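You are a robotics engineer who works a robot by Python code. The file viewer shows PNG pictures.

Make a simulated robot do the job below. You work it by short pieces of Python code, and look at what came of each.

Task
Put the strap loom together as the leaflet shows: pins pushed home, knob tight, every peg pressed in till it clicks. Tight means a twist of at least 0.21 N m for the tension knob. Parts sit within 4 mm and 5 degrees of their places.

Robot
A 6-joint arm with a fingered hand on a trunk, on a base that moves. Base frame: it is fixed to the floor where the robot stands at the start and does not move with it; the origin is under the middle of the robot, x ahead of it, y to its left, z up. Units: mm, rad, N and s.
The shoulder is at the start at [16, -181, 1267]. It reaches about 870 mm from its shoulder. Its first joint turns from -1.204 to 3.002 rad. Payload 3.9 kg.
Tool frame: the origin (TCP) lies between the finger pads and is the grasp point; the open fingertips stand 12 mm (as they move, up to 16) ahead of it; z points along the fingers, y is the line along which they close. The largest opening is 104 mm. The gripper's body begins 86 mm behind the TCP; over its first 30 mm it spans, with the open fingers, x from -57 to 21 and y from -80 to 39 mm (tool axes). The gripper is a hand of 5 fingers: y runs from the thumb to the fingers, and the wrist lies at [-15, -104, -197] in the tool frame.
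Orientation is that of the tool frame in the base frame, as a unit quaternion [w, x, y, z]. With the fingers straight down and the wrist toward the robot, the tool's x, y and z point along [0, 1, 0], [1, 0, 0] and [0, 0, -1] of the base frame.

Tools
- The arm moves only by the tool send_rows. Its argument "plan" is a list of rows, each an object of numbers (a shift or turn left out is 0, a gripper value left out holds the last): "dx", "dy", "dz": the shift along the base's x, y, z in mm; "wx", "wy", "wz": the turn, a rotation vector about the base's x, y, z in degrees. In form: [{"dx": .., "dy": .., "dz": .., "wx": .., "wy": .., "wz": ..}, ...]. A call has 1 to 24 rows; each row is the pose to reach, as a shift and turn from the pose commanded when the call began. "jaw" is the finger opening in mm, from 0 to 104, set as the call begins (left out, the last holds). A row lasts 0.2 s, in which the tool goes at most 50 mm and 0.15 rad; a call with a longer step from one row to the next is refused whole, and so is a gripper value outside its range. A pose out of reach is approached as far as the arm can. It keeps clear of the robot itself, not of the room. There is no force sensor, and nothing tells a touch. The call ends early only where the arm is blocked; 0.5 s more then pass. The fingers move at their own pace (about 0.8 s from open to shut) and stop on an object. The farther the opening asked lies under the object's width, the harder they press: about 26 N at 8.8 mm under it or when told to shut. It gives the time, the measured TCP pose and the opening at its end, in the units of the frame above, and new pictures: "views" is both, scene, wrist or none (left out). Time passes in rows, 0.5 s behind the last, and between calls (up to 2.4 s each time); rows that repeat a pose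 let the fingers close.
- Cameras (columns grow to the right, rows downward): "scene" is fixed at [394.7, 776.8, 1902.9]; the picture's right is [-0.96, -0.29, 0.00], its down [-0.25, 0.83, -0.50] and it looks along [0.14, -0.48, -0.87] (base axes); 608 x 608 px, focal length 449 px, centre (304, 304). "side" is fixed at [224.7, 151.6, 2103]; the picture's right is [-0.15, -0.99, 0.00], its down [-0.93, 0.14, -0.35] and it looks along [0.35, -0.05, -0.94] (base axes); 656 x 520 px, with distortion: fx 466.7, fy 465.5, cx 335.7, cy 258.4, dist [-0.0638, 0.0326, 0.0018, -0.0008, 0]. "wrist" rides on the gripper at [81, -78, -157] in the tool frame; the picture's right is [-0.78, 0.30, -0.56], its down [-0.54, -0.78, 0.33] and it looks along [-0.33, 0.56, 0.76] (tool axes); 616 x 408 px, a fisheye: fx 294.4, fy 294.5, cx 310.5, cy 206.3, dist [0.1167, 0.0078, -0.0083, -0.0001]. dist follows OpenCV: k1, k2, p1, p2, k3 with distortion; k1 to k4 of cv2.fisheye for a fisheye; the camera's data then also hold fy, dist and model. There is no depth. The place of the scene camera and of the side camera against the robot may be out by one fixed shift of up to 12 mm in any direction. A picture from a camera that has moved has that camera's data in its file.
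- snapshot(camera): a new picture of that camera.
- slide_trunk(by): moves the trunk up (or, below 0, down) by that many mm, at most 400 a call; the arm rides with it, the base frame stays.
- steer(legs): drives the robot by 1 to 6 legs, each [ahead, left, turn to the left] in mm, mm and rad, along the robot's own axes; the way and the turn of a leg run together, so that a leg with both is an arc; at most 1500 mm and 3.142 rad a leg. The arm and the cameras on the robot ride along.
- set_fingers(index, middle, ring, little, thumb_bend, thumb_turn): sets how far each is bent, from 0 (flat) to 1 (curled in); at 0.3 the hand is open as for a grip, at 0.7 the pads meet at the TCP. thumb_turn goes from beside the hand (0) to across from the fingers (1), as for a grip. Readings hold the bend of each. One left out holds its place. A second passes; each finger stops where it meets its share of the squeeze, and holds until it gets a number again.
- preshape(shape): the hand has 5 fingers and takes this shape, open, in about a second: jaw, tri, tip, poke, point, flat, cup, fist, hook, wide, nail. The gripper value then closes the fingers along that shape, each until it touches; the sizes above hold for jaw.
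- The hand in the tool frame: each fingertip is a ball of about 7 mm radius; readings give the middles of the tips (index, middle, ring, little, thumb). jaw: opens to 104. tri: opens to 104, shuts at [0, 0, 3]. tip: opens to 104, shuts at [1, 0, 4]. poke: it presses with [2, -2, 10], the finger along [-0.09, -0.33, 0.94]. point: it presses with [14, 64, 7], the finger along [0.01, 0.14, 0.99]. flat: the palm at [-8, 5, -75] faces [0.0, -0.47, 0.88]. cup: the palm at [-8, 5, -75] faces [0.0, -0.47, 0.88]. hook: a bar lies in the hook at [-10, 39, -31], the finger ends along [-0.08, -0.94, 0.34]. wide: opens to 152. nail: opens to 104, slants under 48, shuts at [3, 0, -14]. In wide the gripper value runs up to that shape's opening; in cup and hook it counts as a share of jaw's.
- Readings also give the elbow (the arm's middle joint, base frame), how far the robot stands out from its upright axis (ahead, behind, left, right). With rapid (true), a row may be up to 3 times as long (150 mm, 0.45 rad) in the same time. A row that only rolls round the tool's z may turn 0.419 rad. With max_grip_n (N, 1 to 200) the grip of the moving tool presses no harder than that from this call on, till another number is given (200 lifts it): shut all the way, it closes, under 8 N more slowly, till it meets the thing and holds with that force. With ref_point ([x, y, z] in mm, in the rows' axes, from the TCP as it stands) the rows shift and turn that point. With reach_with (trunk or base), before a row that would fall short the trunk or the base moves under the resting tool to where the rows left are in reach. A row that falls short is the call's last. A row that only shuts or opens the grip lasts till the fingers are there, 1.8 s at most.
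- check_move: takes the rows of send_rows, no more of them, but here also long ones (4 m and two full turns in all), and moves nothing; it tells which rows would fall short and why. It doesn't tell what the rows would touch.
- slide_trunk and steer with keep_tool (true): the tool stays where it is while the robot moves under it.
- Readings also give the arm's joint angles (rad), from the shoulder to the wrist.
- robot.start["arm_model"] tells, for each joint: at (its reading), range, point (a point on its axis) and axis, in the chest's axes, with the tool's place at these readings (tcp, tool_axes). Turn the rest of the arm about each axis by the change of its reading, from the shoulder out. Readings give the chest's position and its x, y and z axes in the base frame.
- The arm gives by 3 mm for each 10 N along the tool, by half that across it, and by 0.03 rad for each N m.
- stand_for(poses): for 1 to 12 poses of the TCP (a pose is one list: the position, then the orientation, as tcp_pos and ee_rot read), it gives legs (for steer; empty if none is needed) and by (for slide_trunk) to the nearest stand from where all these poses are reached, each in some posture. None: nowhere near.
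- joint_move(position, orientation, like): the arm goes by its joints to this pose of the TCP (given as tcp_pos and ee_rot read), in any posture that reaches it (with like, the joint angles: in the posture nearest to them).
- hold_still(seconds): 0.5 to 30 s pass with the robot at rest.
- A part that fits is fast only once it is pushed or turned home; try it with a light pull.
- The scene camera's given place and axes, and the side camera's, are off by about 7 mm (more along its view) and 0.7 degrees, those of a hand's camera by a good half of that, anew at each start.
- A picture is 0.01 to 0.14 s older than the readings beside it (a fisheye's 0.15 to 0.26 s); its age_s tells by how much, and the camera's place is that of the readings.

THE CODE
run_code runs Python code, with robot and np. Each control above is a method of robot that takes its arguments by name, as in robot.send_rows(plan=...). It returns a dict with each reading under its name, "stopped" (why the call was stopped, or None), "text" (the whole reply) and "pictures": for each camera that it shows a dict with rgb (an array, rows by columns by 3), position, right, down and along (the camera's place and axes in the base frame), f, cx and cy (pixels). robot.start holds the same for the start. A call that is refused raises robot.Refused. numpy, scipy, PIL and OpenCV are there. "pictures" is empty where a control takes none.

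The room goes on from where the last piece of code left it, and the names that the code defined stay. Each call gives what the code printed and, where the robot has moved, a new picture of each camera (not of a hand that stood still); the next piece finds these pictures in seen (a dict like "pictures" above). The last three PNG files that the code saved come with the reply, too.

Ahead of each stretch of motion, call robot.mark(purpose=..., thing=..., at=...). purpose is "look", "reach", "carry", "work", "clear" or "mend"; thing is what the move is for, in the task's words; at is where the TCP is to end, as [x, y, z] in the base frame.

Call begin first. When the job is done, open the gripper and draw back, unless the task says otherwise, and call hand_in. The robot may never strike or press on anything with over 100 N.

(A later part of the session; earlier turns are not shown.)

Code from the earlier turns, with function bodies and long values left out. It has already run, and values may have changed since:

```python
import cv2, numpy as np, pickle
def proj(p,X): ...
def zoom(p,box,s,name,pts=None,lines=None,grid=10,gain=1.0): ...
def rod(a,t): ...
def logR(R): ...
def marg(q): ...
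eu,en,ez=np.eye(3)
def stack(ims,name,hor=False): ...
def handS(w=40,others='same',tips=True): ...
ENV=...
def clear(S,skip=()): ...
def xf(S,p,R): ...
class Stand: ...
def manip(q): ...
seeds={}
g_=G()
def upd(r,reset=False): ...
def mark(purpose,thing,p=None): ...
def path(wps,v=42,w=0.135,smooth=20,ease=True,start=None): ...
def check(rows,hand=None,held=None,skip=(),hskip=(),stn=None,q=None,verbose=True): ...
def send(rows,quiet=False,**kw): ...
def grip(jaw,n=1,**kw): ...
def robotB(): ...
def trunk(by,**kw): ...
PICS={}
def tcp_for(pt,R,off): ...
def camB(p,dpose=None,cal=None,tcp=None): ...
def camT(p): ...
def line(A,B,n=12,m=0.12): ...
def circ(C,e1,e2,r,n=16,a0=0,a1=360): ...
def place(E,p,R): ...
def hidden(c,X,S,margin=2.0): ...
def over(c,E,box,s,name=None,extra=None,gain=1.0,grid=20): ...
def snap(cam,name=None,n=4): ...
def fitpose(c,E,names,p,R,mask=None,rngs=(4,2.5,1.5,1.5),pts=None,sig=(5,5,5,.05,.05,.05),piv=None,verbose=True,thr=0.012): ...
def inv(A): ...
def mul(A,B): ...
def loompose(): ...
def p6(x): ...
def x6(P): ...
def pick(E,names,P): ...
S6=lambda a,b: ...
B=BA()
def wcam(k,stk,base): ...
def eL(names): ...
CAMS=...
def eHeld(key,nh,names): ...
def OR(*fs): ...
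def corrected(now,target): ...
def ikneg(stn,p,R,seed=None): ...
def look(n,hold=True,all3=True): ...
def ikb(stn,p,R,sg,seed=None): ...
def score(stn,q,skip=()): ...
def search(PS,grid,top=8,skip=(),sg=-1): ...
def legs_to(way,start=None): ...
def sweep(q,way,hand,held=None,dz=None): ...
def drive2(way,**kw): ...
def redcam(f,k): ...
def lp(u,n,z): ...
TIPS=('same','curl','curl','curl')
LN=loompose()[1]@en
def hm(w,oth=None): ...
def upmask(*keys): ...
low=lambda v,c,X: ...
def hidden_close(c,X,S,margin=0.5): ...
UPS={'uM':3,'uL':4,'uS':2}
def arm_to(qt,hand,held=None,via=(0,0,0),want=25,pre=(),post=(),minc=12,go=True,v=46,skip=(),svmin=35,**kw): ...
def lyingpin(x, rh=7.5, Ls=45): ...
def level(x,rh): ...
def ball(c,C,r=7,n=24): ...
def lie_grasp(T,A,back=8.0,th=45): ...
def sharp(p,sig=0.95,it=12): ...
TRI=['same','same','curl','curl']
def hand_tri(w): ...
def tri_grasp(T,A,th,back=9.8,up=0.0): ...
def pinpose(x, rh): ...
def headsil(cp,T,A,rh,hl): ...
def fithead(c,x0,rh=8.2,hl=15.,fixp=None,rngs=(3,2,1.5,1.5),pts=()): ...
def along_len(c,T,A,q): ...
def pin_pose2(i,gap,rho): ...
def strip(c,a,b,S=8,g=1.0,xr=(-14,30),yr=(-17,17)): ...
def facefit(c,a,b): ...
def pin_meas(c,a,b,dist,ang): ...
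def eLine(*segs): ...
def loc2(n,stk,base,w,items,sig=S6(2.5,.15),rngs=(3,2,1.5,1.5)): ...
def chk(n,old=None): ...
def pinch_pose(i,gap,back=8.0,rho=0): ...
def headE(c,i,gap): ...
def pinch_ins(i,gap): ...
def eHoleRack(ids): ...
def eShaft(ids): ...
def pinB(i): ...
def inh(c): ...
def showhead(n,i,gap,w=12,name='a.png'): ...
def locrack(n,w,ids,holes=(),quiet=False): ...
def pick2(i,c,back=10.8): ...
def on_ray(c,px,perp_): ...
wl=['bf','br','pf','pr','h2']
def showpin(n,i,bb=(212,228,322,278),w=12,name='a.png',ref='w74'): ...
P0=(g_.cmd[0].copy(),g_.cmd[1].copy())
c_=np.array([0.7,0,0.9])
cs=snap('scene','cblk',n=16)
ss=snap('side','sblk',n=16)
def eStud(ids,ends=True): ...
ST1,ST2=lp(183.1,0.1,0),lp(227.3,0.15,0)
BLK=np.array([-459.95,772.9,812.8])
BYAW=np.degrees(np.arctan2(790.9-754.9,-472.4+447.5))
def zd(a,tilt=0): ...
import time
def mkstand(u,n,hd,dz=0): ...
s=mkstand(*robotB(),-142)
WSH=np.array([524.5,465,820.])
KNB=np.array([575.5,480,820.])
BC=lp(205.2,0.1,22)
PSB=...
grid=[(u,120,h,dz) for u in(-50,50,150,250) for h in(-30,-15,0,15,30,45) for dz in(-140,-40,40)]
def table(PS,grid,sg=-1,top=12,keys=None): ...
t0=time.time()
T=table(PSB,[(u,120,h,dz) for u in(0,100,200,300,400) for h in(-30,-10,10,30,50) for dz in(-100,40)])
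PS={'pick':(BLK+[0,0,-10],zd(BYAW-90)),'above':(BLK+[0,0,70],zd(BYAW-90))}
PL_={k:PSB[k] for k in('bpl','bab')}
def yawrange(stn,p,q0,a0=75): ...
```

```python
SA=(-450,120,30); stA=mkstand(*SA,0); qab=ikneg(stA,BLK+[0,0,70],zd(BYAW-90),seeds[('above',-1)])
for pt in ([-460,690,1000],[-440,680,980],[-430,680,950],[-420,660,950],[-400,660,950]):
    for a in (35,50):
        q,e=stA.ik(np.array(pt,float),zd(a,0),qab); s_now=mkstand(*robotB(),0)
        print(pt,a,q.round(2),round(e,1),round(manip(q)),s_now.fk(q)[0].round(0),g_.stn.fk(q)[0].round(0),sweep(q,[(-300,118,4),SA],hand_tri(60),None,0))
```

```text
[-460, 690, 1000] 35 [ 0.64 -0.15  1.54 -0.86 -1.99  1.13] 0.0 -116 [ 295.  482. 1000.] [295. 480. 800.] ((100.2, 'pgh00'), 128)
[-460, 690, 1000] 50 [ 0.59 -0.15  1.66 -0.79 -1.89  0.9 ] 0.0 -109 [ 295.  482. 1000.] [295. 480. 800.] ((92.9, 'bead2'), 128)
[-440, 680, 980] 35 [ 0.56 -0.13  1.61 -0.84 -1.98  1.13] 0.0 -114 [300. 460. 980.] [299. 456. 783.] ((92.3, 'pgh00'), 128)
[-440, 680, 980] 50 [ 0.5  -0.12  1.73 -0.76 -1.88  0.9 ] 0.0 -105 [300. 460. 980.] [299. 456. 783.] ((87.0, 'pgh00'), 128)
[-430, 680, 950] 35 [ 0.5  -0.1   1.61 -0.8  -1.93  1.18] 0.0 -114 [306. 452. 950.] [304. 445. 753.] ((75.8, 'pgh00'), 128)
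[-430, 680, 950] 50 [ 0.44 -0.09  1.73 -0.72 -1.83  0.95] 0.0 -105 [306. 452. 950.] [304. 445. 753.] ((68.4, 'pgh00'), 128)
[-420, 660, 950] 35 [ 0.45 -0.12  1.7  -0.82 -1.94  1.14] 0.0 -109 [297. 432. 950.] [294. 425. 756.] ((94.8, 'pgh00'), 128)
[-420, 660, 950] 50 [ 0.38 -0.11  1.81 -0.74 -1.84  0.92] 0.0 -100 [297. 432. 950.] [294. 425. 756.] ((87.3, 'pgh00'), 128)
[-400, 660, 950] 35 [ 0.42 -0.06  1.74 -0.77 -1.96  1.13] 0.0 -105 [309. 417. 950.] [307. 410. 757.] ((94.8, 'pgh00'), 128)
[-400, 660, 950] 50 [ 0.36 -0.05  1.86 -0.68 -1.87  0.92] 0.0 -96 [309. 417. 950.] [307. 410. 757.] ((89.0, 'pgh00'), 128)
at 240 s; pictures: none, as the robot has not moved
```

```python
Pe=(P0[0]+LN*44+c_,P0[1]); Pb=(Pe[0]-LN*70+ez*14,Pe[1])
rows=path([(Pe[0]-LN*20+ez*2,Pe[1]),Pb],start=Pe,smooth=6,v=30)
c=check([Pe]+rows,handS(30,TIPS),None,skip=('hd2',))
mark('clear','pin',Pb[0])
send([Pe]); grip(30,max_grip_n=200)
w=look(89); cc=showhead(89,2,0,w=30)
send(rows)
mark('reach','tension block',Pb[0]+ez*142)
trunk(142)
```

```text
rows=5 ikerr=0.0 marg=0.35 sv=-78..-31 dq=0.23 arm=(54.9, 'pgh10', 3) hand=(-0.7, 'beam', 91, 0) held=(1000000000.0,) qend=[ 0.87 -0.03  1.07 -0.46 -0.92  1.56]
t=240.2 tcp=[379.5 808.7 824.2] err=[-0.5  2.1 -0.3] [-0.34  0.24  0.01]deg open=13.9 q=[ 1.18 -0.06  0.41 -0.7  -0.64  1.87] stop=None
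t=241.6 tcp=[379.9 808.6 825.3] err=[-0.1  2.   0.8] [-0.23  0.22 -0.  ]deg open=34.6 q=[ 1.18 -0.06  0.41 -0.7  -0.64  1.87] stop=None
w89L:59/0.15 w89m:0/-1.00 w89y:0/-1.00 w89l:11/0.20 w89x:19/0.15 w89s:34/0.55 w89z:32/0.52
w89 tcp [377.4 809.  825.1] -cmd [-2.5  2.4  0.7] [-0.63  0.22 -0.08] sd [0.07 0.08 0.07]
32.4 [[0.2, 21.9, 4.5], [-0.1, -23.1, 2.8]]
t=243.3 tcp=[379.1 739.3 839.5] err=[-1.5  2.7  1. ] [-0.23  0.22 -0.  ]deg open=30.0 q=[ 0.87 -0.04  1.09 -0.47 -0.94  1.56] stop=None
t=245.7 tcp=[378.8 739.2 980.8] err=[0. 0. 0.] [0. 0. 0.]deg open=30.0 q=[ 0.86 -0.03  0.85 -0.51 -0.82  1.64] stop=None
chest [-147.72   98.48 1269.8 ] [-373.0, 84.0]
at 246 s; pictures: scene, wrist, side, a.png
```

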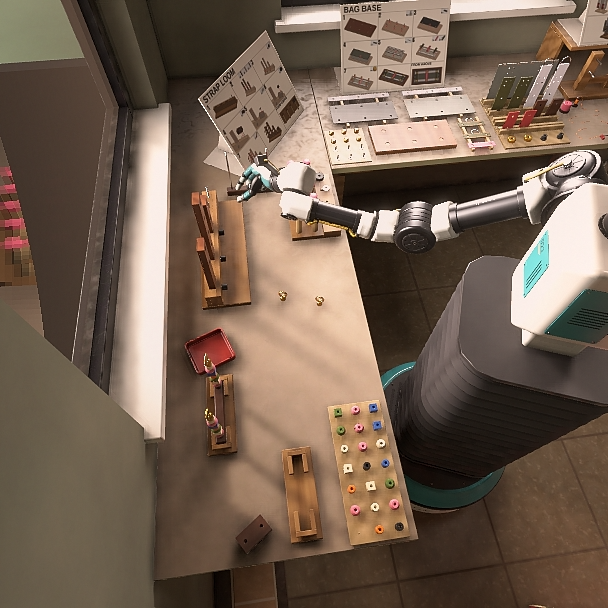

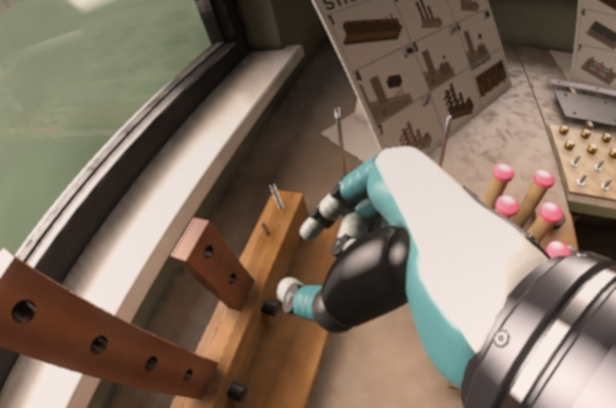

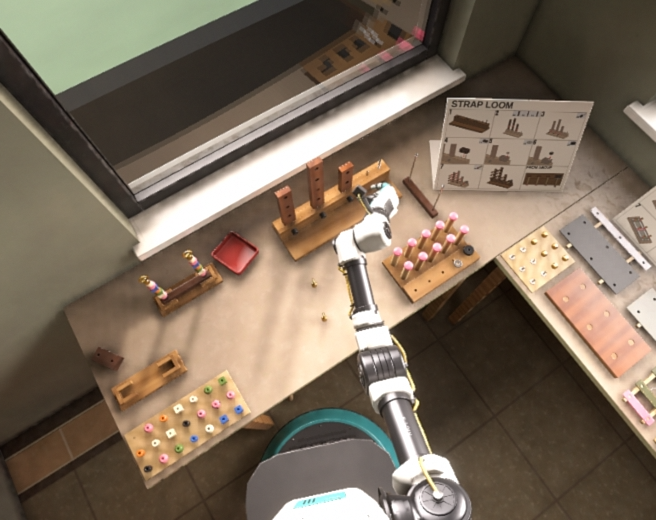

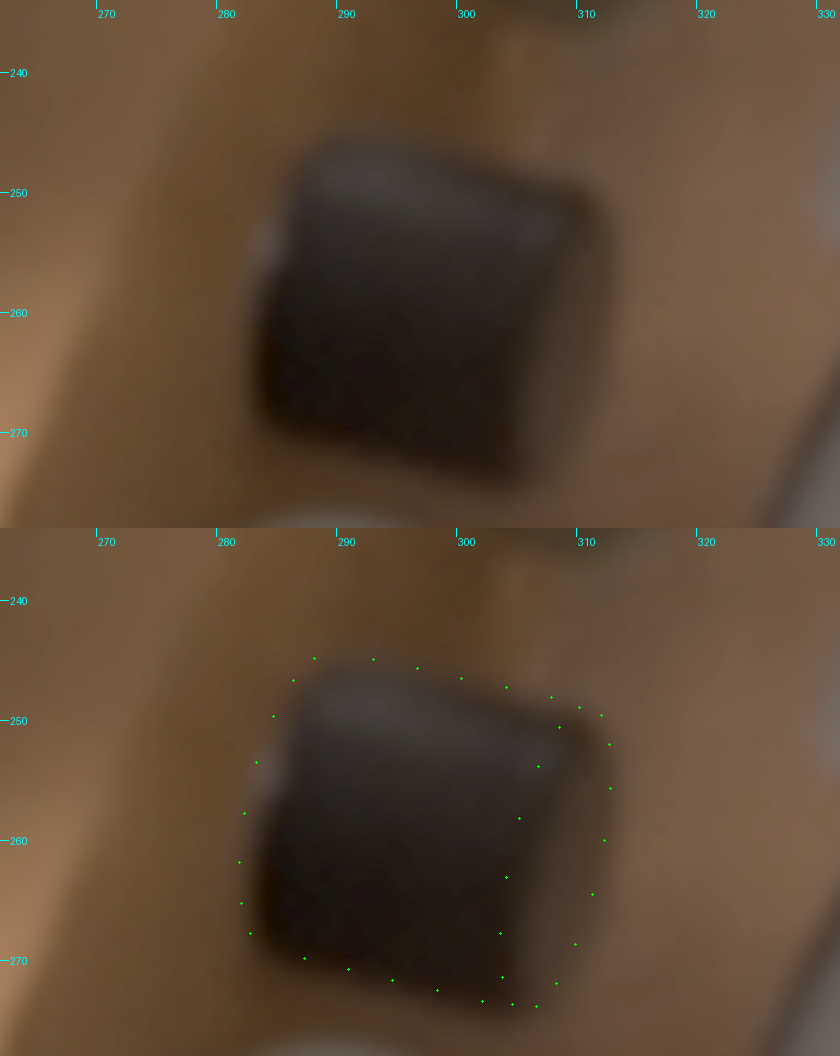

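```python
w=snap('wrist','w90',n=12)
zoom(sharp(w),(310,0,520,160),6,'a.png',gain=1.3,grid=0)
qtr=stA.ik(np.array([-440,690,960.]),zd(42),qab)[0]; print(qtr,g_.stn.fk(qtr)[0])
HOTH=TRI; hand=hand_tri(62)
rows=arm_to(qtr,hand,go=False); print(np.array([p for p,R in rows]).round(0))
print(sweep(qtr,[(-300,116,4),SA],hand,None,3))
r=g_.r; print(g_.stn.R.round(3), mkstand(*robotB(),3).p)
```

```text
[ 0.52 -0.11  1.62 -0.77 -1.88  1.07] [310.01 468.95 962.56]
rows=8 ikerr=0.0 marg=0.13 sv=-115..-74 dq=0.18 arm=(184.6, 'pgh10', 0) hand=(47.7, 'pgh00', 91, 5) held=(1000000000.0,) qend=[ 0.52 -0.1   1.61 -0.77 -1.88  1.07]
[[376. 722. 976.]
 [368. 688. 970.]
 [360. 650. 966.]
 [350. 610. 963.]
 [340. 569. 961.]
 [329. 529. 961.]
 [318. 490. 961.]
 [312. 470. 961.]]
((70.1, 'pgh00'), 127)
[[ 0.37 -0.93  0.01]
 [ 0.93  0.37  0.02]
 [-0.02  0.    1.  ]] [-149.11   94.71 1269.8 ]
at 246 s; pictures: a.png
```

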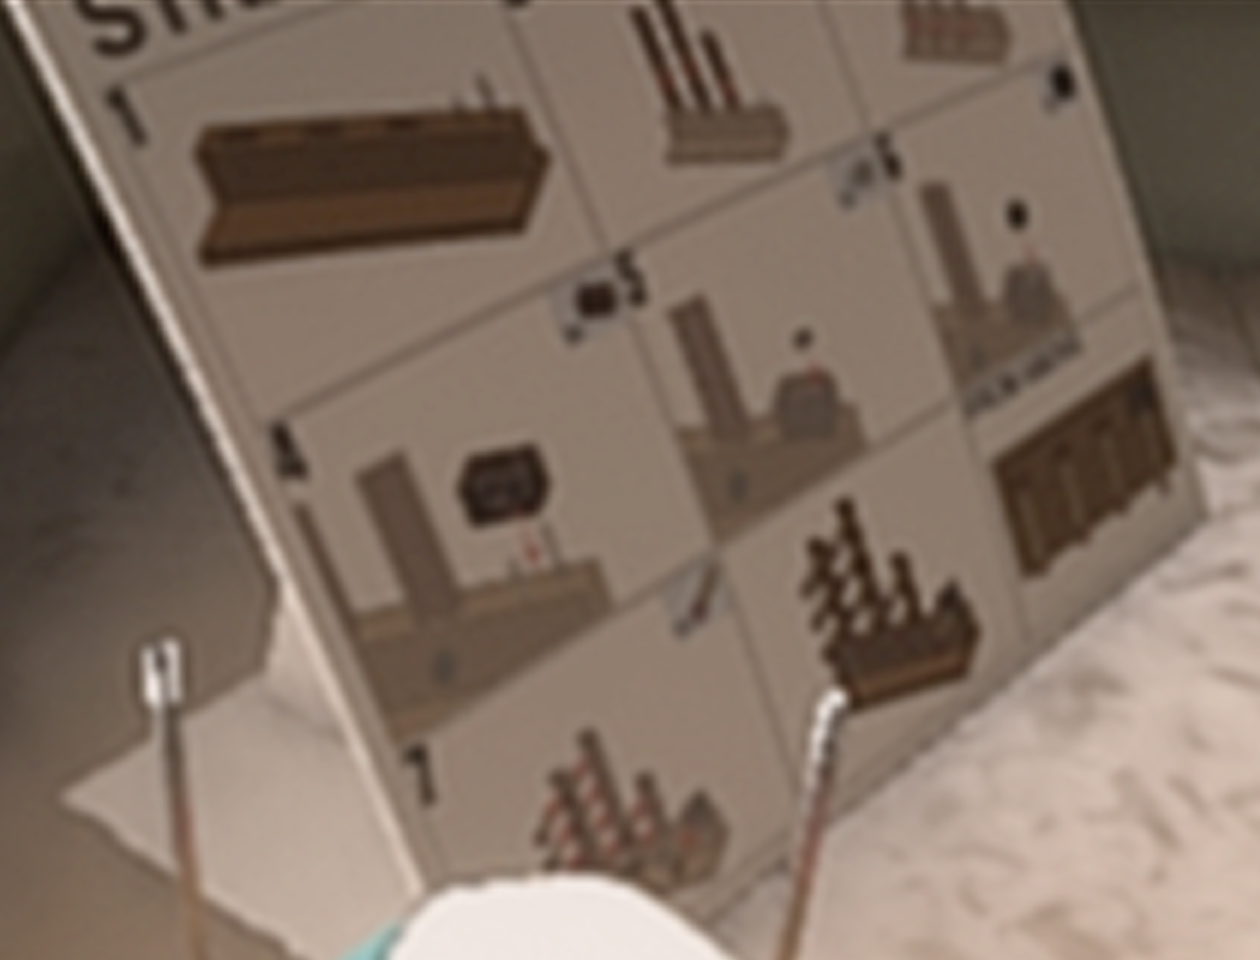

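```python
mark('reach','tension block',BLK+[0,0,60])
upd(robot.preshape(shape='tri'))
send(rows,jaw=64)
drive2([(-300,116,4),SA])
w=look(91)
```

```text
t=248.7 tcp=[313.6 469.1 958.7] err=[ 1.1 -0.7 -2.8] [-0.35 -0.26  0.05]deg open=64.1 q=[ 0.52 -0.11  1.61 -0.78 -1.88  1.07] stop=None
t=252.3 tcp=[-434.5  693.7  961.6] err=[0. 0. 0.] [0. 0. 0.]deg open=64.1 q=[ 0.52 -0.1   1.61 -0.78 -1.88  1.07] stop=None
robot [-449.   120.5   29.5]
at 253 s; pictures: scene, wrist, side
```

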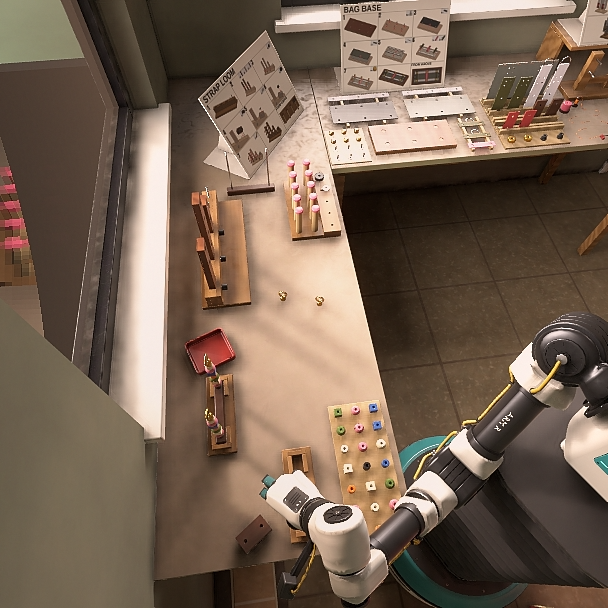

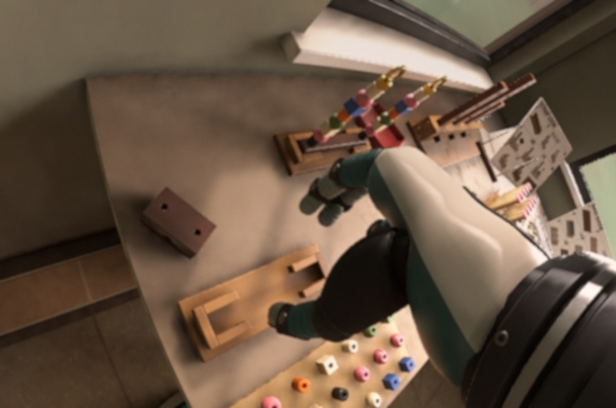

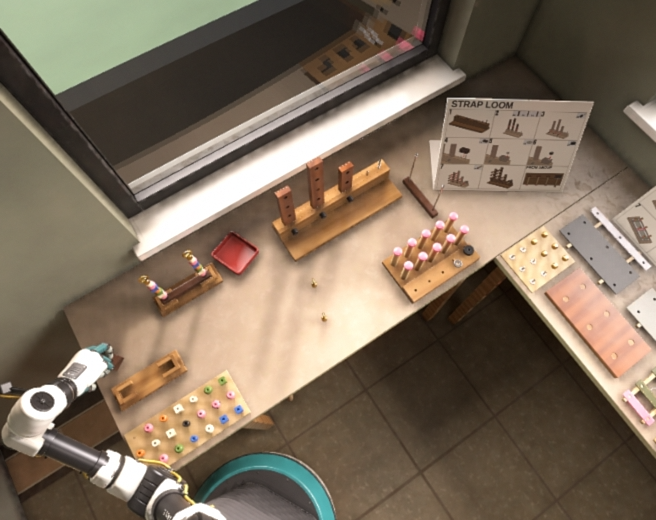

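```python
w=snap('wrist','w91',n=10); c=camB(w)
B.par('bd',[34.2,19.5,32.3,21.95,3.3,16.0,6.3,0.],[1,1,1,.2,.4,2,.4,1.5])
def blockE(d):
    """block frame: origin in the middle of its underside, x along it, peg hole in the face at -y"""
    a,b,h,s,r,pz,pr,px=d; E={}
    for z,t in((h,'t'),(0,'b')):
        E[t+'f']=line([-a,-b,z],[a,-b,z],14,.06); E[t+'k']=line([-a,b,z],[a,b,z],14,.06); E[t+'l']=line([-a,-b,z],[-a,b,z],8,.1); E[t+'r']=line([a,-b,z],[a,b,z],8,.1)
    for nm,x,y in(('vfl',-a,-b),('vfr',a,-b),('vkl',-a,b),('vkr',a,b)): E[nm]=line([x,y,0],[x,y,h],6,.15)
    E['hl']=circ([-s,0,h],eu,en,r,12); E['hr']=circ([s,0,h],eu,en,r,12); E['peg']=circ([px,-b,pz],eu,ez,pr,14)
    return E
PB=(np.array([BLK[0],BLK[1],780.5]),rod(ez,np.radians(BYAW-180)))
print(c['position'])
stack([zoom(sharp(w),(130,175,230,270),7,None,gain=1.8),over(c,place(blockE(B.v['bd']),*PB),(130,175,230,270),7,None,gain=1.8)],'a.png',hor=True)
```

```text
[-546.07  701.17 1118.86]
at 253 s; pictures: a.png
```

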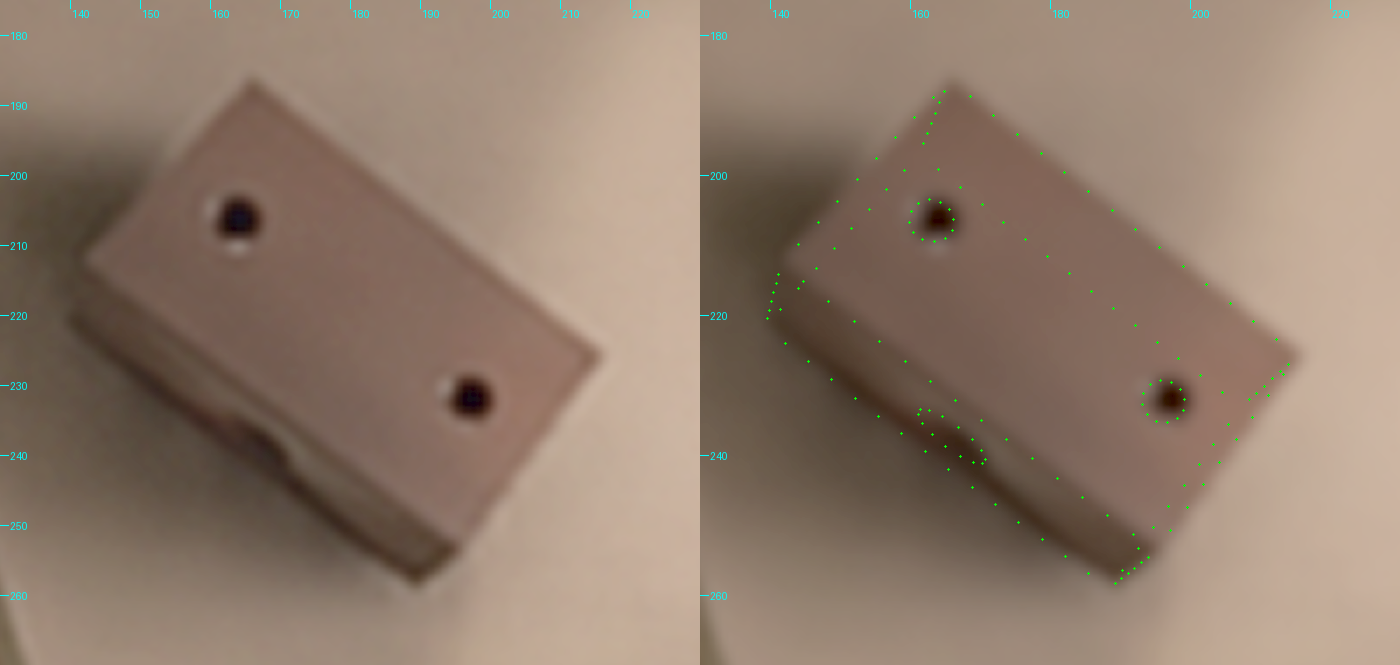

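```python
PBw=fitpose(c,blockE(B.v['bd']),['tf','tk','tl','tr','hl','hr'],*PB,sig=(3,3,1.5,.005,.005,.03),rngs=(2.5,2,1.5,1.5)); print(PBw[0],np.degrees(logR(PBw[1])))
yawB=np.degrees(logR(PBw[1]))[2]; Rg=zd(yawB+90)
cen=PBw[0]+ez*20                                   # middle of the block at the height of the tips
Pg=(tcp_for(cen,Rg,[10,0,3.4]),Rg); print(Pg[0])
ct=camT(w); print('holes in picture',proj(ct,[[32,0,-9],[-12,0,-9]]),hidden(ct,np.array([[32,0,-9],[-12,0,-9.]]),hand_tri(38),0))
rows=path([(Pg[0]+ez*75,Rg),Pg],smooth=18,v=40)
c_=check(rows,hand_tri(64)); print(np.array([p for p,R in rows]).round(0))
mark('reach','tension block',Pg[0]); send(rows)
w=look(92)
```

```text
fit n=67/68 med=0.30px d=[0.8 0.  0.7] [-0.05  0.11  0.16] sd=[0.46 0.37 1.4 ] [0.31 0.39 0.43]
[-459.2   772.87  781.23] [ -0.1    0.07 -55.17]
[-453.49  764.66  804.63]
holes in picture [[269.59 227.56]
 [325.93 262.46]] [False False]
rows=6 ikerr=0.0 marg=0.17 sv=-118..-73 dq=0.18 arm=(121.0, 'beads', 5) hand=(8.6, 'block', 68, 5) held=(1000000000.0,) qend=[ 0.65 -0.04  0.85 -0.68 -1.46  1.57]
[[-438.  708.  946.]
 [-444.  731.  919.]
 [-450.  753.  892.]
 [-453.  764.  858.]
 [-453.  765.  823.]
 [-453.  765.  805.]]
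t=254.5 tcp=[-452.3  765.4  803.2] err=[ 1.1  0.7 -1.4] [-0.22 -0.13 -0.14]deg open=64.1 q=[ 0.65 -0.04  0.85 -0.68 -1.47  1.57] stop=None
at 255 s; pictures: scene, wrist, side
```

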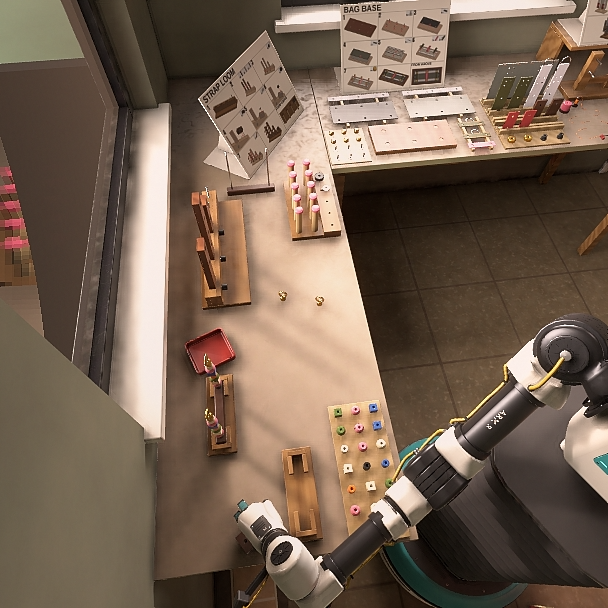

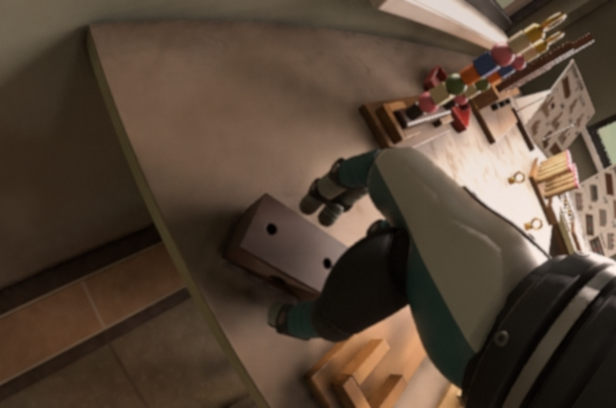

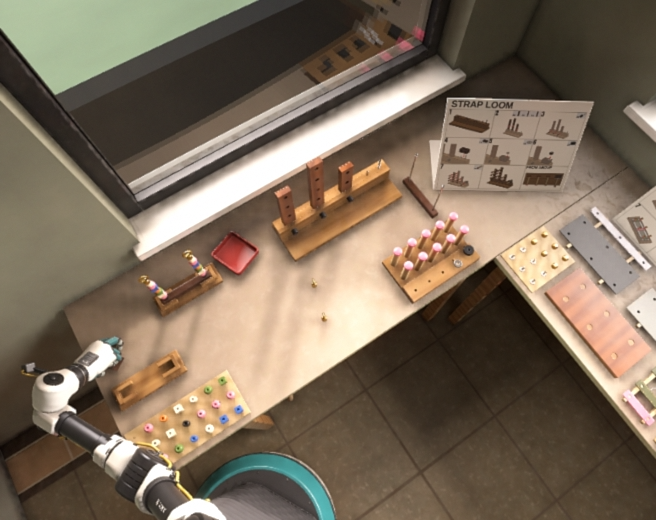

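```python
w=snap('wrist','w92',n=16)
B.par('PB',x6(PB),S6(3,1)); B.sg['PB'][2]=0.5; B.sg['PB'][3:5]=np.radians(0.05)
B.v['PB']=x6(PB)
def eB(key,names): return lambda v,c:pick(blockE(v['bd']),names,p6(v[key]))
base9=robotB()[:2]; B.par('st9',[0,0,0,0],[3,3,2,.3])
for k in('w91','w92'): CAMS[k]=wcam(k,'st9',base9)
PICS['cblk']=cs; PICS['sblk']=ss
B.obs=[o for o in B.obs if not o['name'].endswith('B')]
B.add('w91B',CAMS['w91'],eB('PB',['tf','tk','tl','tr','hl','hr','bf']))
B.add('w92B',CAMS['w92'],eB('PB',['tf','tk','tl','hl','hr','bf','bl','vfl','vkl','peg']),hm(64))
B.add('cblkB',lambda v:camB(cs,cal=v),eB('PB',['tk','tl','tr','hl','hr']))
B.add('sblkB',lambda v:camB(ss,cal=v),eB('PB',['tk','tf','hl','hr','br']))
B.solve(['PB','bd','st9','dw91','dw92'],only=['w91B','w92B','cblkB','sblkB'],rngs=(3,2,1.5,1.5)); B.pr('PB','bd','st9','dw91','dw92')
c=CAMS['w92'](B.v)
stack([zoom(sharp(w),(210,180,360,320),5,None,gain=2.2),B.draw(['w92B'],(210,180,360,320),5,None,gain=2.2)],'a.png',hor=True)
Hb=mul(inv(c['tcpc']),p6(B.v['PB'])); print(Hb[0],Hb[1].round(3))
```

```text
w91B:82/0.11 w92B:90/0.17 cblkB:53/0.07 sblkB:58/0.15
PB [-460.06  772.96  780.33   -0.01    0.01  -55.04] +- [0.2  0.22 0.44 0.05 0.05 0.23]
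bd [34.59 19.36 33.46 21.82  3.51 16.11  6.23  0.83] +- [0.15 0.11 0.42 0.11 0.08 0.62 0.25 0.38]
st9 [-0.84  0.52 -0.23  0.04] +- [2.12 0.56 1.08 0.19]
dw91 [ 0.33 -0.27 -0.26 -0.   -0.05 -0.01] +- [0.53 0.53 0.63 0.1  0.1  0.1 ]
dw92 [-0.38  0.29  0.23 -0.   -0.01 -0.01] +- [0.53 0.53 0.6  0.1  0.1  0.1 ]
[ 9.35 -0.17 23.88] [[-1.    0.01 -0.  ]
 [ 0.01  1.   -0.  ]
 [ 0.   -0.   -1.  ]]
at 255 s; pictures: a.png
```

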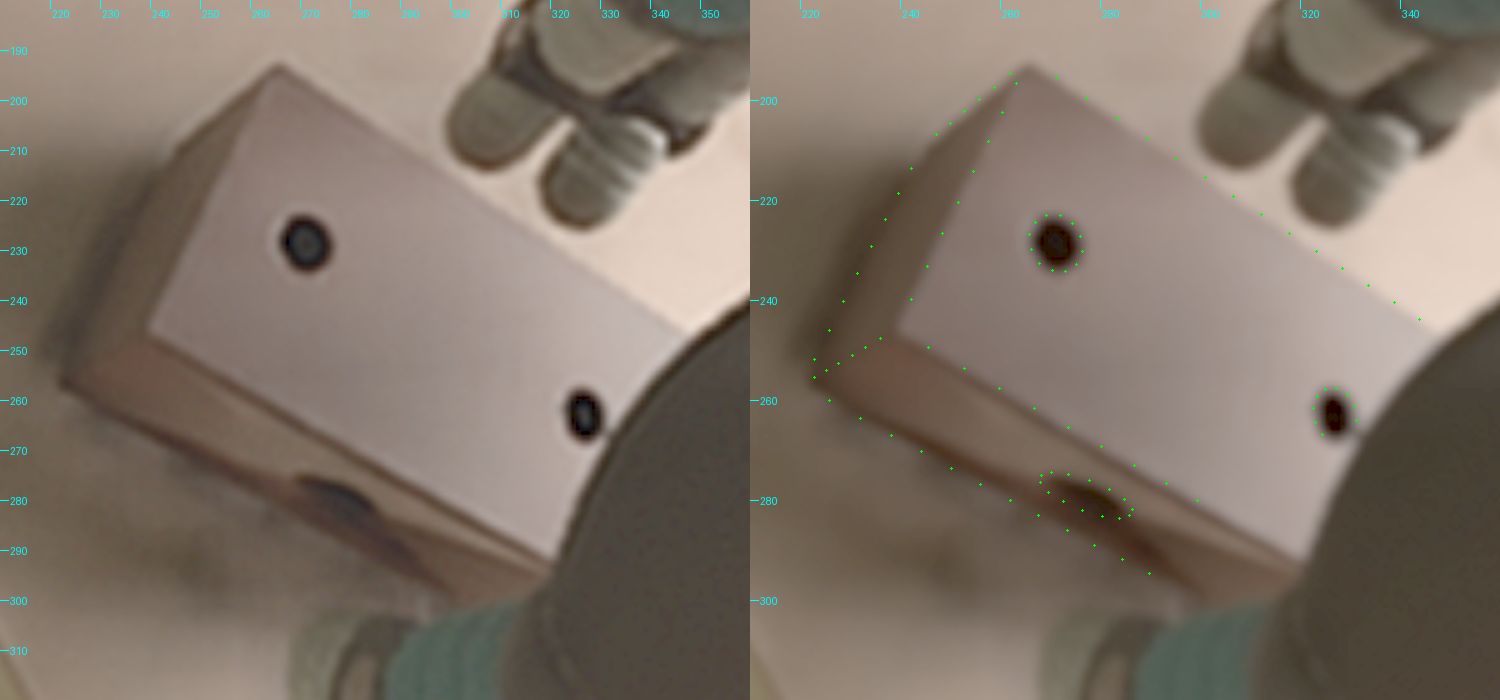

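```python
mark('reach','tension block',g_.cmd[0]); grip(0)
print(g_.r['fingertips'])
w=look(93,all3=False)
SB=(230,122,22); stB=mkstand(*SB,3)
held=np.array([[9.35+x,y,z,10] for x in(-25,-8,8,25) for y in(-10,10) for z in(0,14)],float)
hand=hand_tri(39); ENV.pop('block',None)
qpl=ikneg(stB,lp(214.5,0,75),zd(90.5),seeds[('bab',-1)]); qtr=stB.ik(np.array([440,700,955.]),zd(86),qpl)[0]
print(qpl,qtr,g_.stn.fk(qtr)[0])
rows=arm_to(qtr,hand,held,pre=[(g_.cmd[0]+ez*35,g_.cmd[1])],go=False,skip=('table',)); print(np.array([p for p,R in rows]).round(0))
print(legs_to([SB])[0],sweep(qtr,[SB],hand,held,3))
way=[(-100,120,25.5),SB]; print(legs_to(way)[0],sweep(qtr,way,hand,held,3))
```

```text
t=257.0 tcp=[-452.6  765.3  803.4] err=[ 0.9  0.6 -1.2] [-0.34 -0.03 -0.24]deg open=31.2 q=[ 0.65 -0.04  0.86 -0.68 -1.47  1.57] stop=None
[[8.9, 23.2, 4.1], [-9.1, 22.0, 3.5], [-25.6, -6.6, -59.9], [-35.5, -7.2, -65.4], [-0.6, -26.2, 2.4]]
[ 0.6   0.56  1.24  0.36 -1.22  0.2 ] [ 0.15  0.65  2.01  0.32 -1.54  0.65] [-318.59  720.3   954.62]
rows=9 ikerr=0.0 marg=0.36 sv=-106..-58 dq=0.22 arm=(114.3, 'beads', 4) hand=(49.0, 'cradle', 89, 0) held=(39.4, 'cradle', 0) qend=[ 0.15  0.65  2.    0.32 -1.52  0.65]
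[[-453.  765.  832.]
 [-426.  769.  852.]
 [-400.  769.  865.]
 [-376.  765.  880.]
 [-357.  759.  896.]
 [-342.  750.  912.]
 [-330.  740.  928.]
 [-320.  729.  945.]
 [-317.  722.  953.]]
[[-293.6, -612.7, -0.1304]] ((51.0, 'bead1'), 132)
[[-161.4, -309.4, -0.0693], [-131.1, -302.9, -0.0611]] ((52.6, 'bead2'), 124)
at 257 s; pictures: scene, wrist, side
```

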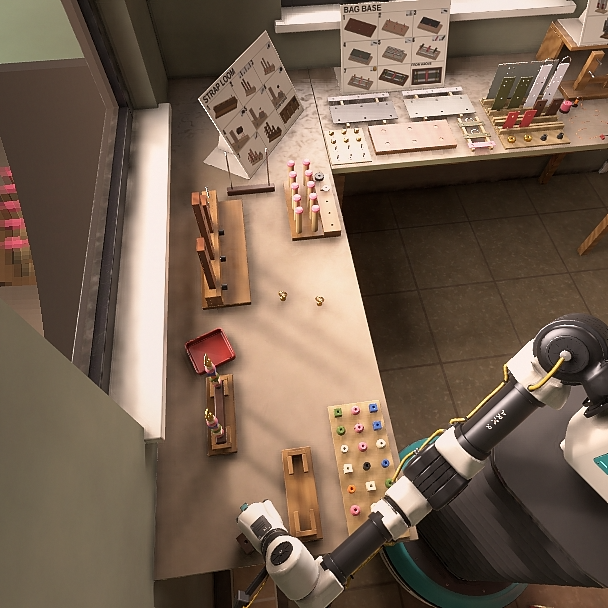

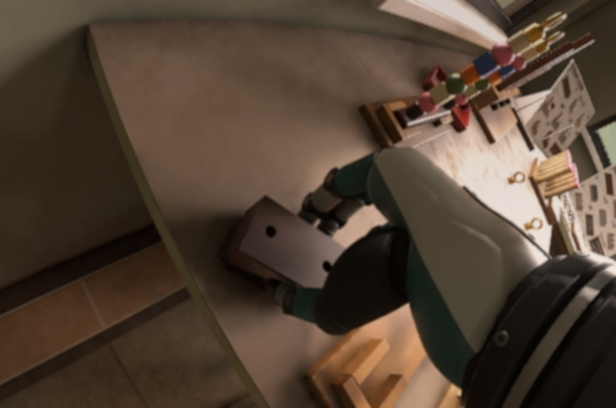

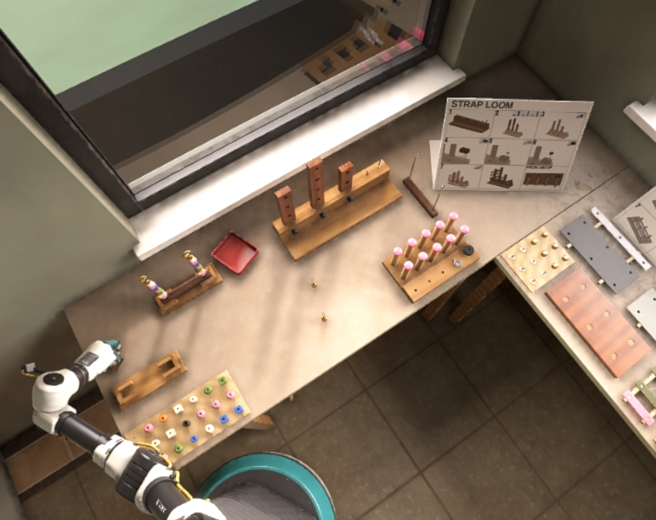

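```python
mark('carry','tension block',lp(214.5,0,75))
send(rows)
drive2([(230,118,22)])
w=look(94)
```

```text
t=260.0 tcp=[-317.4  720.   950.3] err=[-0.8 -2.3 -2.4] [ 0.11 -0.06  0.04]deg open=30.5 q=[ 0.14  0.64  2.02  0.3  -1.54  0.65] stop=None
t=265.4 tcp=[461.8 687.7 950.9] err=[0. 0. 0.] [0. 0. 0.]deg open=30.5 q=[ 0.15  0.64  2.02  0.3  -1.54  0.65] stop=None
robot [241.6 114.8  20.5]
at 266 s; pictures: scene, wrist, side
```

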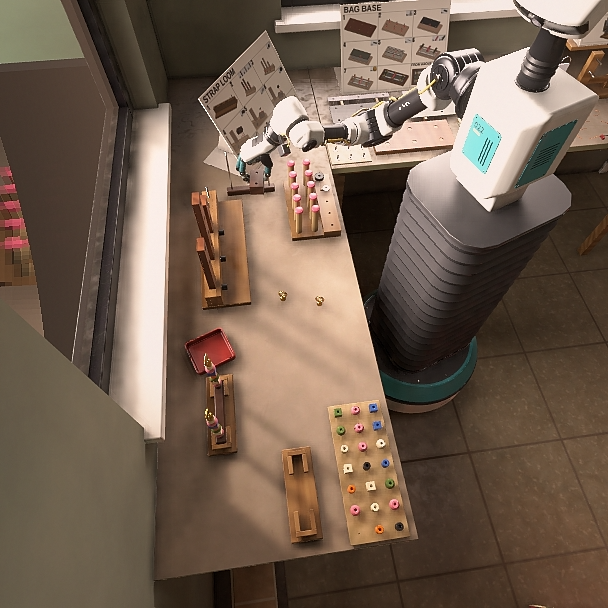

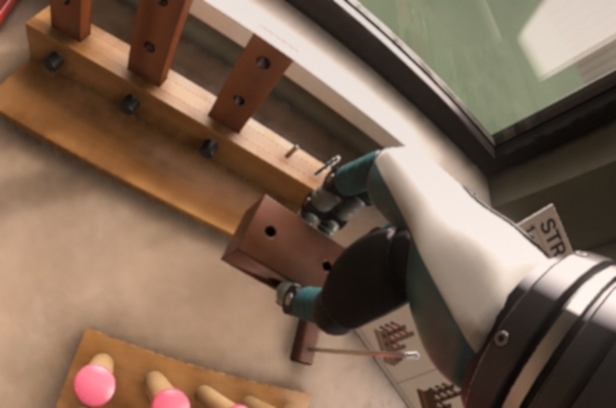

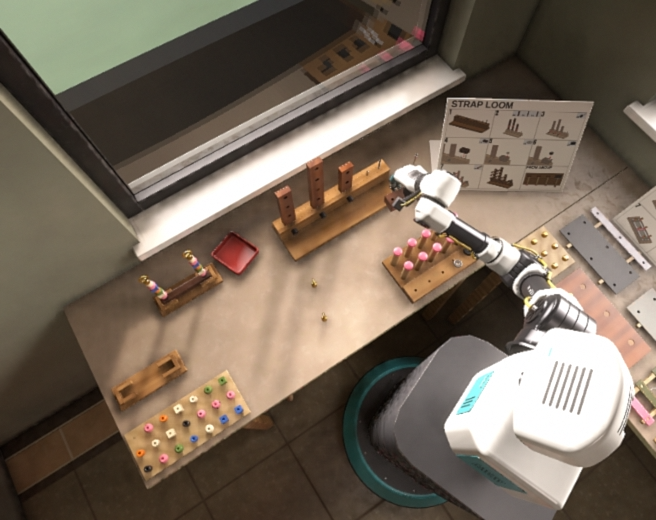

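```python
w=snap('wrist','w94',n=16)
baseB=robotB()[:2]; B.par('st10',[0,0,0,0],[4,4,2,.4]); k='w94'; CAMS[k]=wcam(k,'st10',baseB)
print(wl,UPS); 
def blockmask(Hb):
    S=np.array([[x,y,z,9] for x in(-28,-14,0,14,28) for y in(-12,0,12) for z in(7,26)],float); S=xf(S,*Hb)
    return lambda v,c,X:hidden_close(c,X,xf(S,*c['tcpc']),4)
bm=blockmask(Hb); m=OR(hm(39),bm); names=[]
def add(nm,*a,**kw): B.obs=[o for o in B.obs if o['name']!=nm]; B.add(nm,*a,**kw); names.append(nm)
add(k+'L',CAMS[k],eL(['bf','bb','pf','pfb','bl','pl']),OR(m,*upmask(*UPS)))
for uk in('uM','uL','uS'):
    add(k+uk[1].lower(),CAMS[k],eHeld(uk,UPS[uk],['fl','fr','ft']),OR(m,low)); add(k+{'L':'x','M':'y','S':'z'}[uk[1]],redcam(CAMS[k],k),eHeld(uk,UPS[uk],['h*']),m)
add(k+'T',CAMS[k],eStud([0,1]),m)
B.solve(['st10','d'+k],only=names,rngs=(6,4,3,2,1.5)); B.pr('st10','d'+k)
B.draw(names,(0,0,360,260),3.5,'a.png',gain=1.3)
# the block in the hand
B.par('HB',x6(Hb),S6(2,2)); nm='w94H'; B.obs=[o for o in B.obs if o['name']!=nm]
def tcam(k):
    def f(v):
        c=camB(PICS[k],cal={'W':v['W']},tcp=(np.zeros(3),np.eye(3))); return c
    return f
B.add(nm,tcam(k),eB('HB',['tf','tk','tl','hl','hr','bf','bl','vfl','vkl']),lambda v,c,X:hidden_close(c,X,hand_tri(38),3))
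B.solve(['HB'],only=[nm],rngs=(4,3,2,1.5,1.5)); Hb=p6(B.v['HB']); print(Hb[0],Hb[1].round(3),B.sd['HB'][:3],np.degrees(B.sd['HB'][3:]))
stack([zoom(sharp(w),(210,180,360,320),5,None,gain=1.6),B.draw([nm],(210,180,360,320),5,None,gain=1.6)],'b.png',hor=True)
```

```text
['bf', 'br', 'pf', 'pr', 'h2'] {'uM': 3, 'uL': 4, 'uS': 2}
w94L:152/0.10 w94m:9/0.08 w94y:2/0.11 w94l:23/0.12 w94x:19/0.13 w94s:38/0.15 w94z:32/0.23 w94T:49/0.33
st10 [-2.83 -0.34  0.44 -0.02] +- [1.27 0.79 0.69 0.1 ]
dw94 [-0.09 -0.01  0.05  0.12 -0.06 -0.02] +- [0.69 0.69 0.66 0.07 0.04 0.09]
w94H:0/-1.00
[ 9.35 -0.17 23.88] [[-1.    0.01 -0.  ]
 [ 0.01  1.   -0.  ]
 [ 0.   -0.   -1.  ]] [2. 2. 2.] [2. 2. 2.]
at 266 s; pictures: a.png, b.png
```

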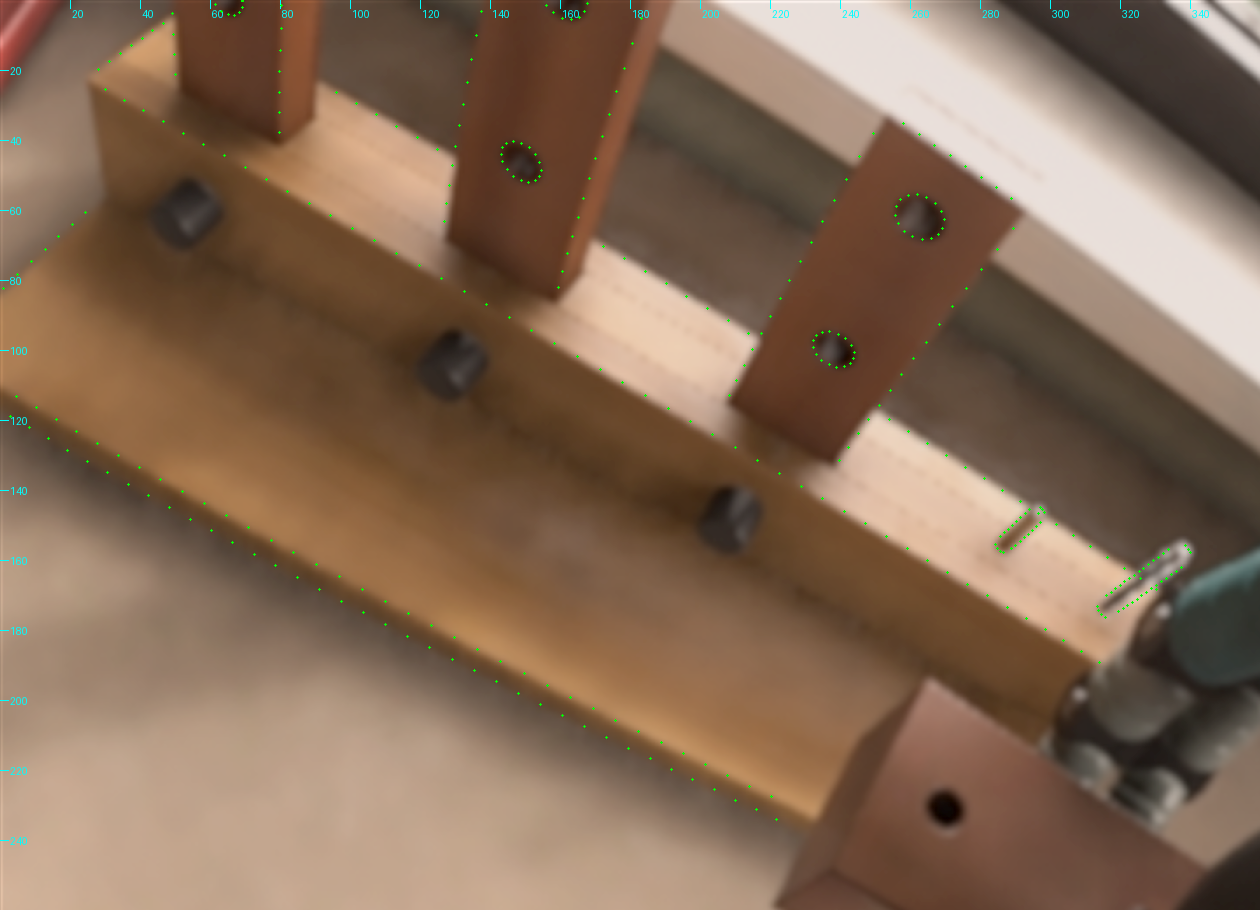

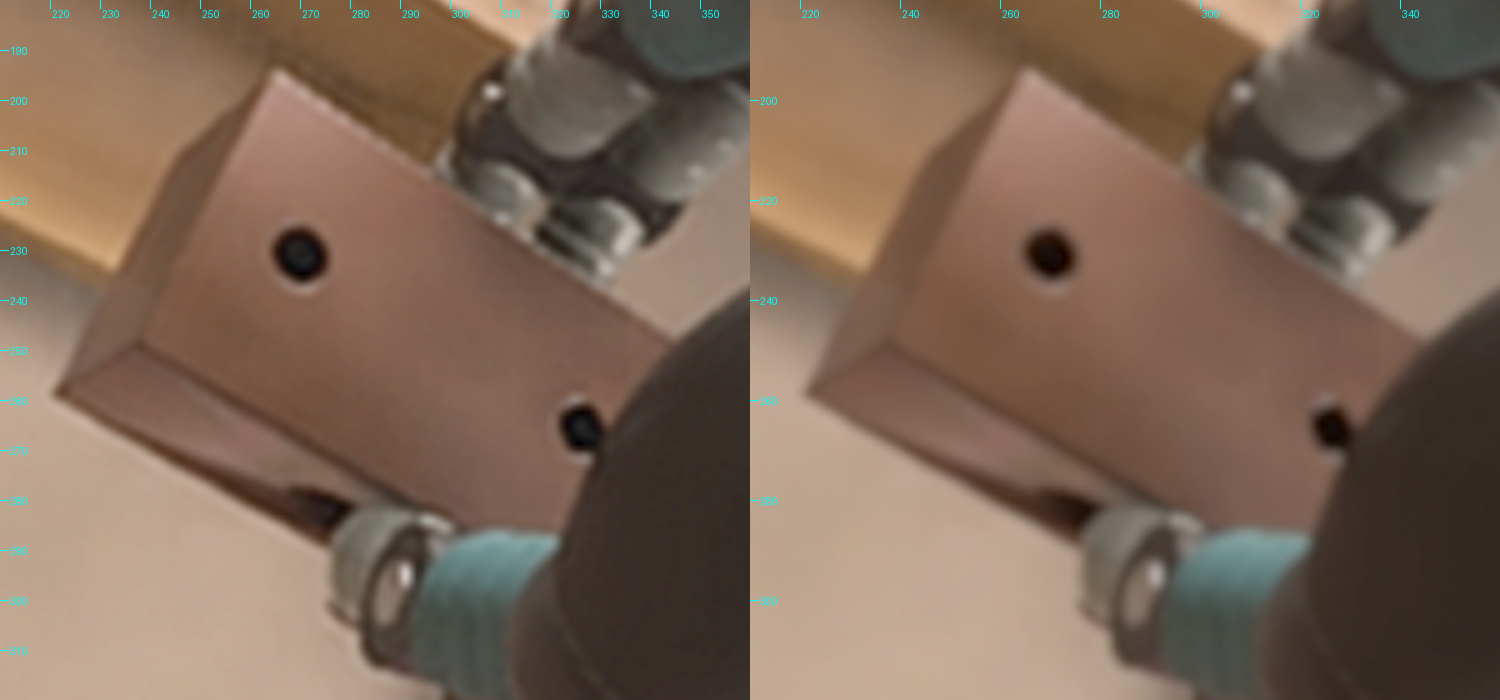

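```python
from matplotlib.path import Path as MP
```

```text
Traceback (most recent call last):
  File "code216", line 1, in <module>
    from matplotlib.path import Path as MP
ModuleNotFoundError: No module named 'matplotlib'
at 266 s; pictures: none, as the robot has not moved
```

```python
def pmask(*polys):
    M=np.zeros((408,616),np.uint8)
    for p in polys: cv2.fillPoly(M,[np.array(p,np.int32)],1)
    def f(v,c,X):
        uv=np.round(proj(c,X)).astype(int); return M[np.clip(uv[:,1],0,407),np.clip(uv[:,0],0,615)]>0
    return f
thumbB=[(272,276),(300,276),(318,280),(327,262),(332,252),(345,242),(420,242),(420,340),(268,340)]; fingB=[(292,200),(296,218),(332,243),(350,235),(350,180),(300,180)]
def fitblock(k,rngs=(3,2,1.5,1.5),sig=S6(1.0,1.0)):
    nm=k+'H'; B.obs=[o for o in B.obs if o['name']!=nm]; B.m['HB']=B.v['HB'].copy(); B.sg['HB']=sig
    B.add(nm,tcam(k),eB('HB',['tf','tk','tl','hl','hr','bf','bl','vfl','vkl']),pmask(thumbB,fingB))
    B.solve(['HB'],only=[nm],rngs=rngs); H=p6(B.v['HB']); print('block in hand',H[0],np.degrees(logR(H[1]@np.diag([-1,1,-1.]))),B.sd['HB'][:3],np.degrees(B.sd['HB'][3:])); return H
Hb=fitblock('w94',(4,3,2,1.5,1.5),S6(1.0,1.0))
B.draw(['w94H'],(210,180,360,320),6,'b.png',gain=1.6)
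```

```text
w94H:62/0.21
block in hand [ 8.88 -1.79 24.  ] [-0.14 -0.42  0.65] [0.18 0.25 0.47] [0.37 0.28 0.47]
at 266 s; pictures: b.png
```

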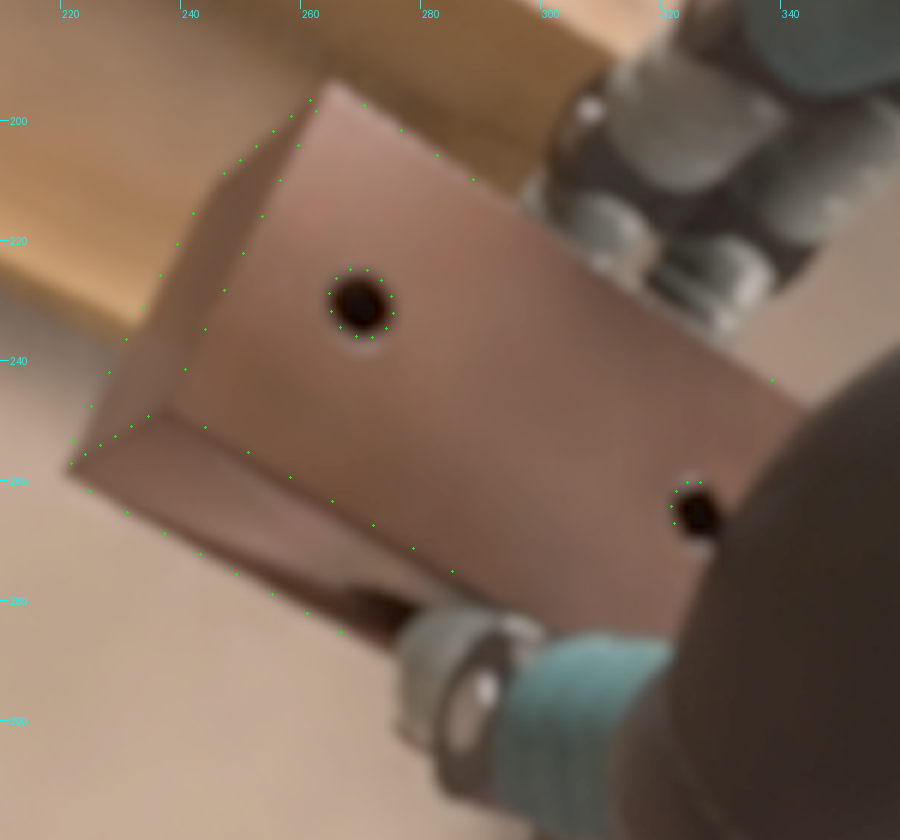

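```python
BU,BN=205.2,0.12
def blockat(z,du=0,dn=0): return (lp(BU+du,BN+dn,z),loompose()[1])
now=CAMS['w94'](B.v)['tcpc']; print(now[0]-g_.cmd[0])
held=xf(np.array([[x,y,z,9] for x in(-26,-9,9,26) for y in(-10.4,10.4) for z in(9,24)],float),*Hb)
def tgt(P_,H_): return corrected(now,mul(P_,inv(H_)))
T1=tgt(blockat(53),Hb); T0=tgt(blockat(76,0,-12),Hb)
rows=path([T0,T1],smooth=12,v=36); c_=check(rows,hand,held); print(np.array([p for p,R in rows]).round(0))
mark('carry','tension block',tgt(blockat(0),Hb)[0]); send(rows); w=look(95)
```

```text
[-3.77 -0.16  1.16]
rows=6 ikerr=0.0 marg=0.51 sv=-88..-65 dq=0.21 arm=(84.1, 'leaf2', 5) hand=(29.1, 'stud2', 89, 5) held=(9.6, 'stud2', 5) qend=[ 0.69  0.5   1.13  0.33 -1.21  0.13]
[[466. 707. 950.]
 [473. 740. 949.]
 [480. 773. 948.]
 [487. 806. 947.]
 [493. 837. 937.]
 [493. 846. 923.]]
t=267.6 tcp=[491.6 846.7 921.7] err=[-1.6  0.5 -1. ] [ 0.06 -0.02  0.06]deg open=30.6 q=[ 0.67  0.51  1.17  0.33 -1.22  0.15] stop=None
at 268 s; pictures: scene, wrist, side
```

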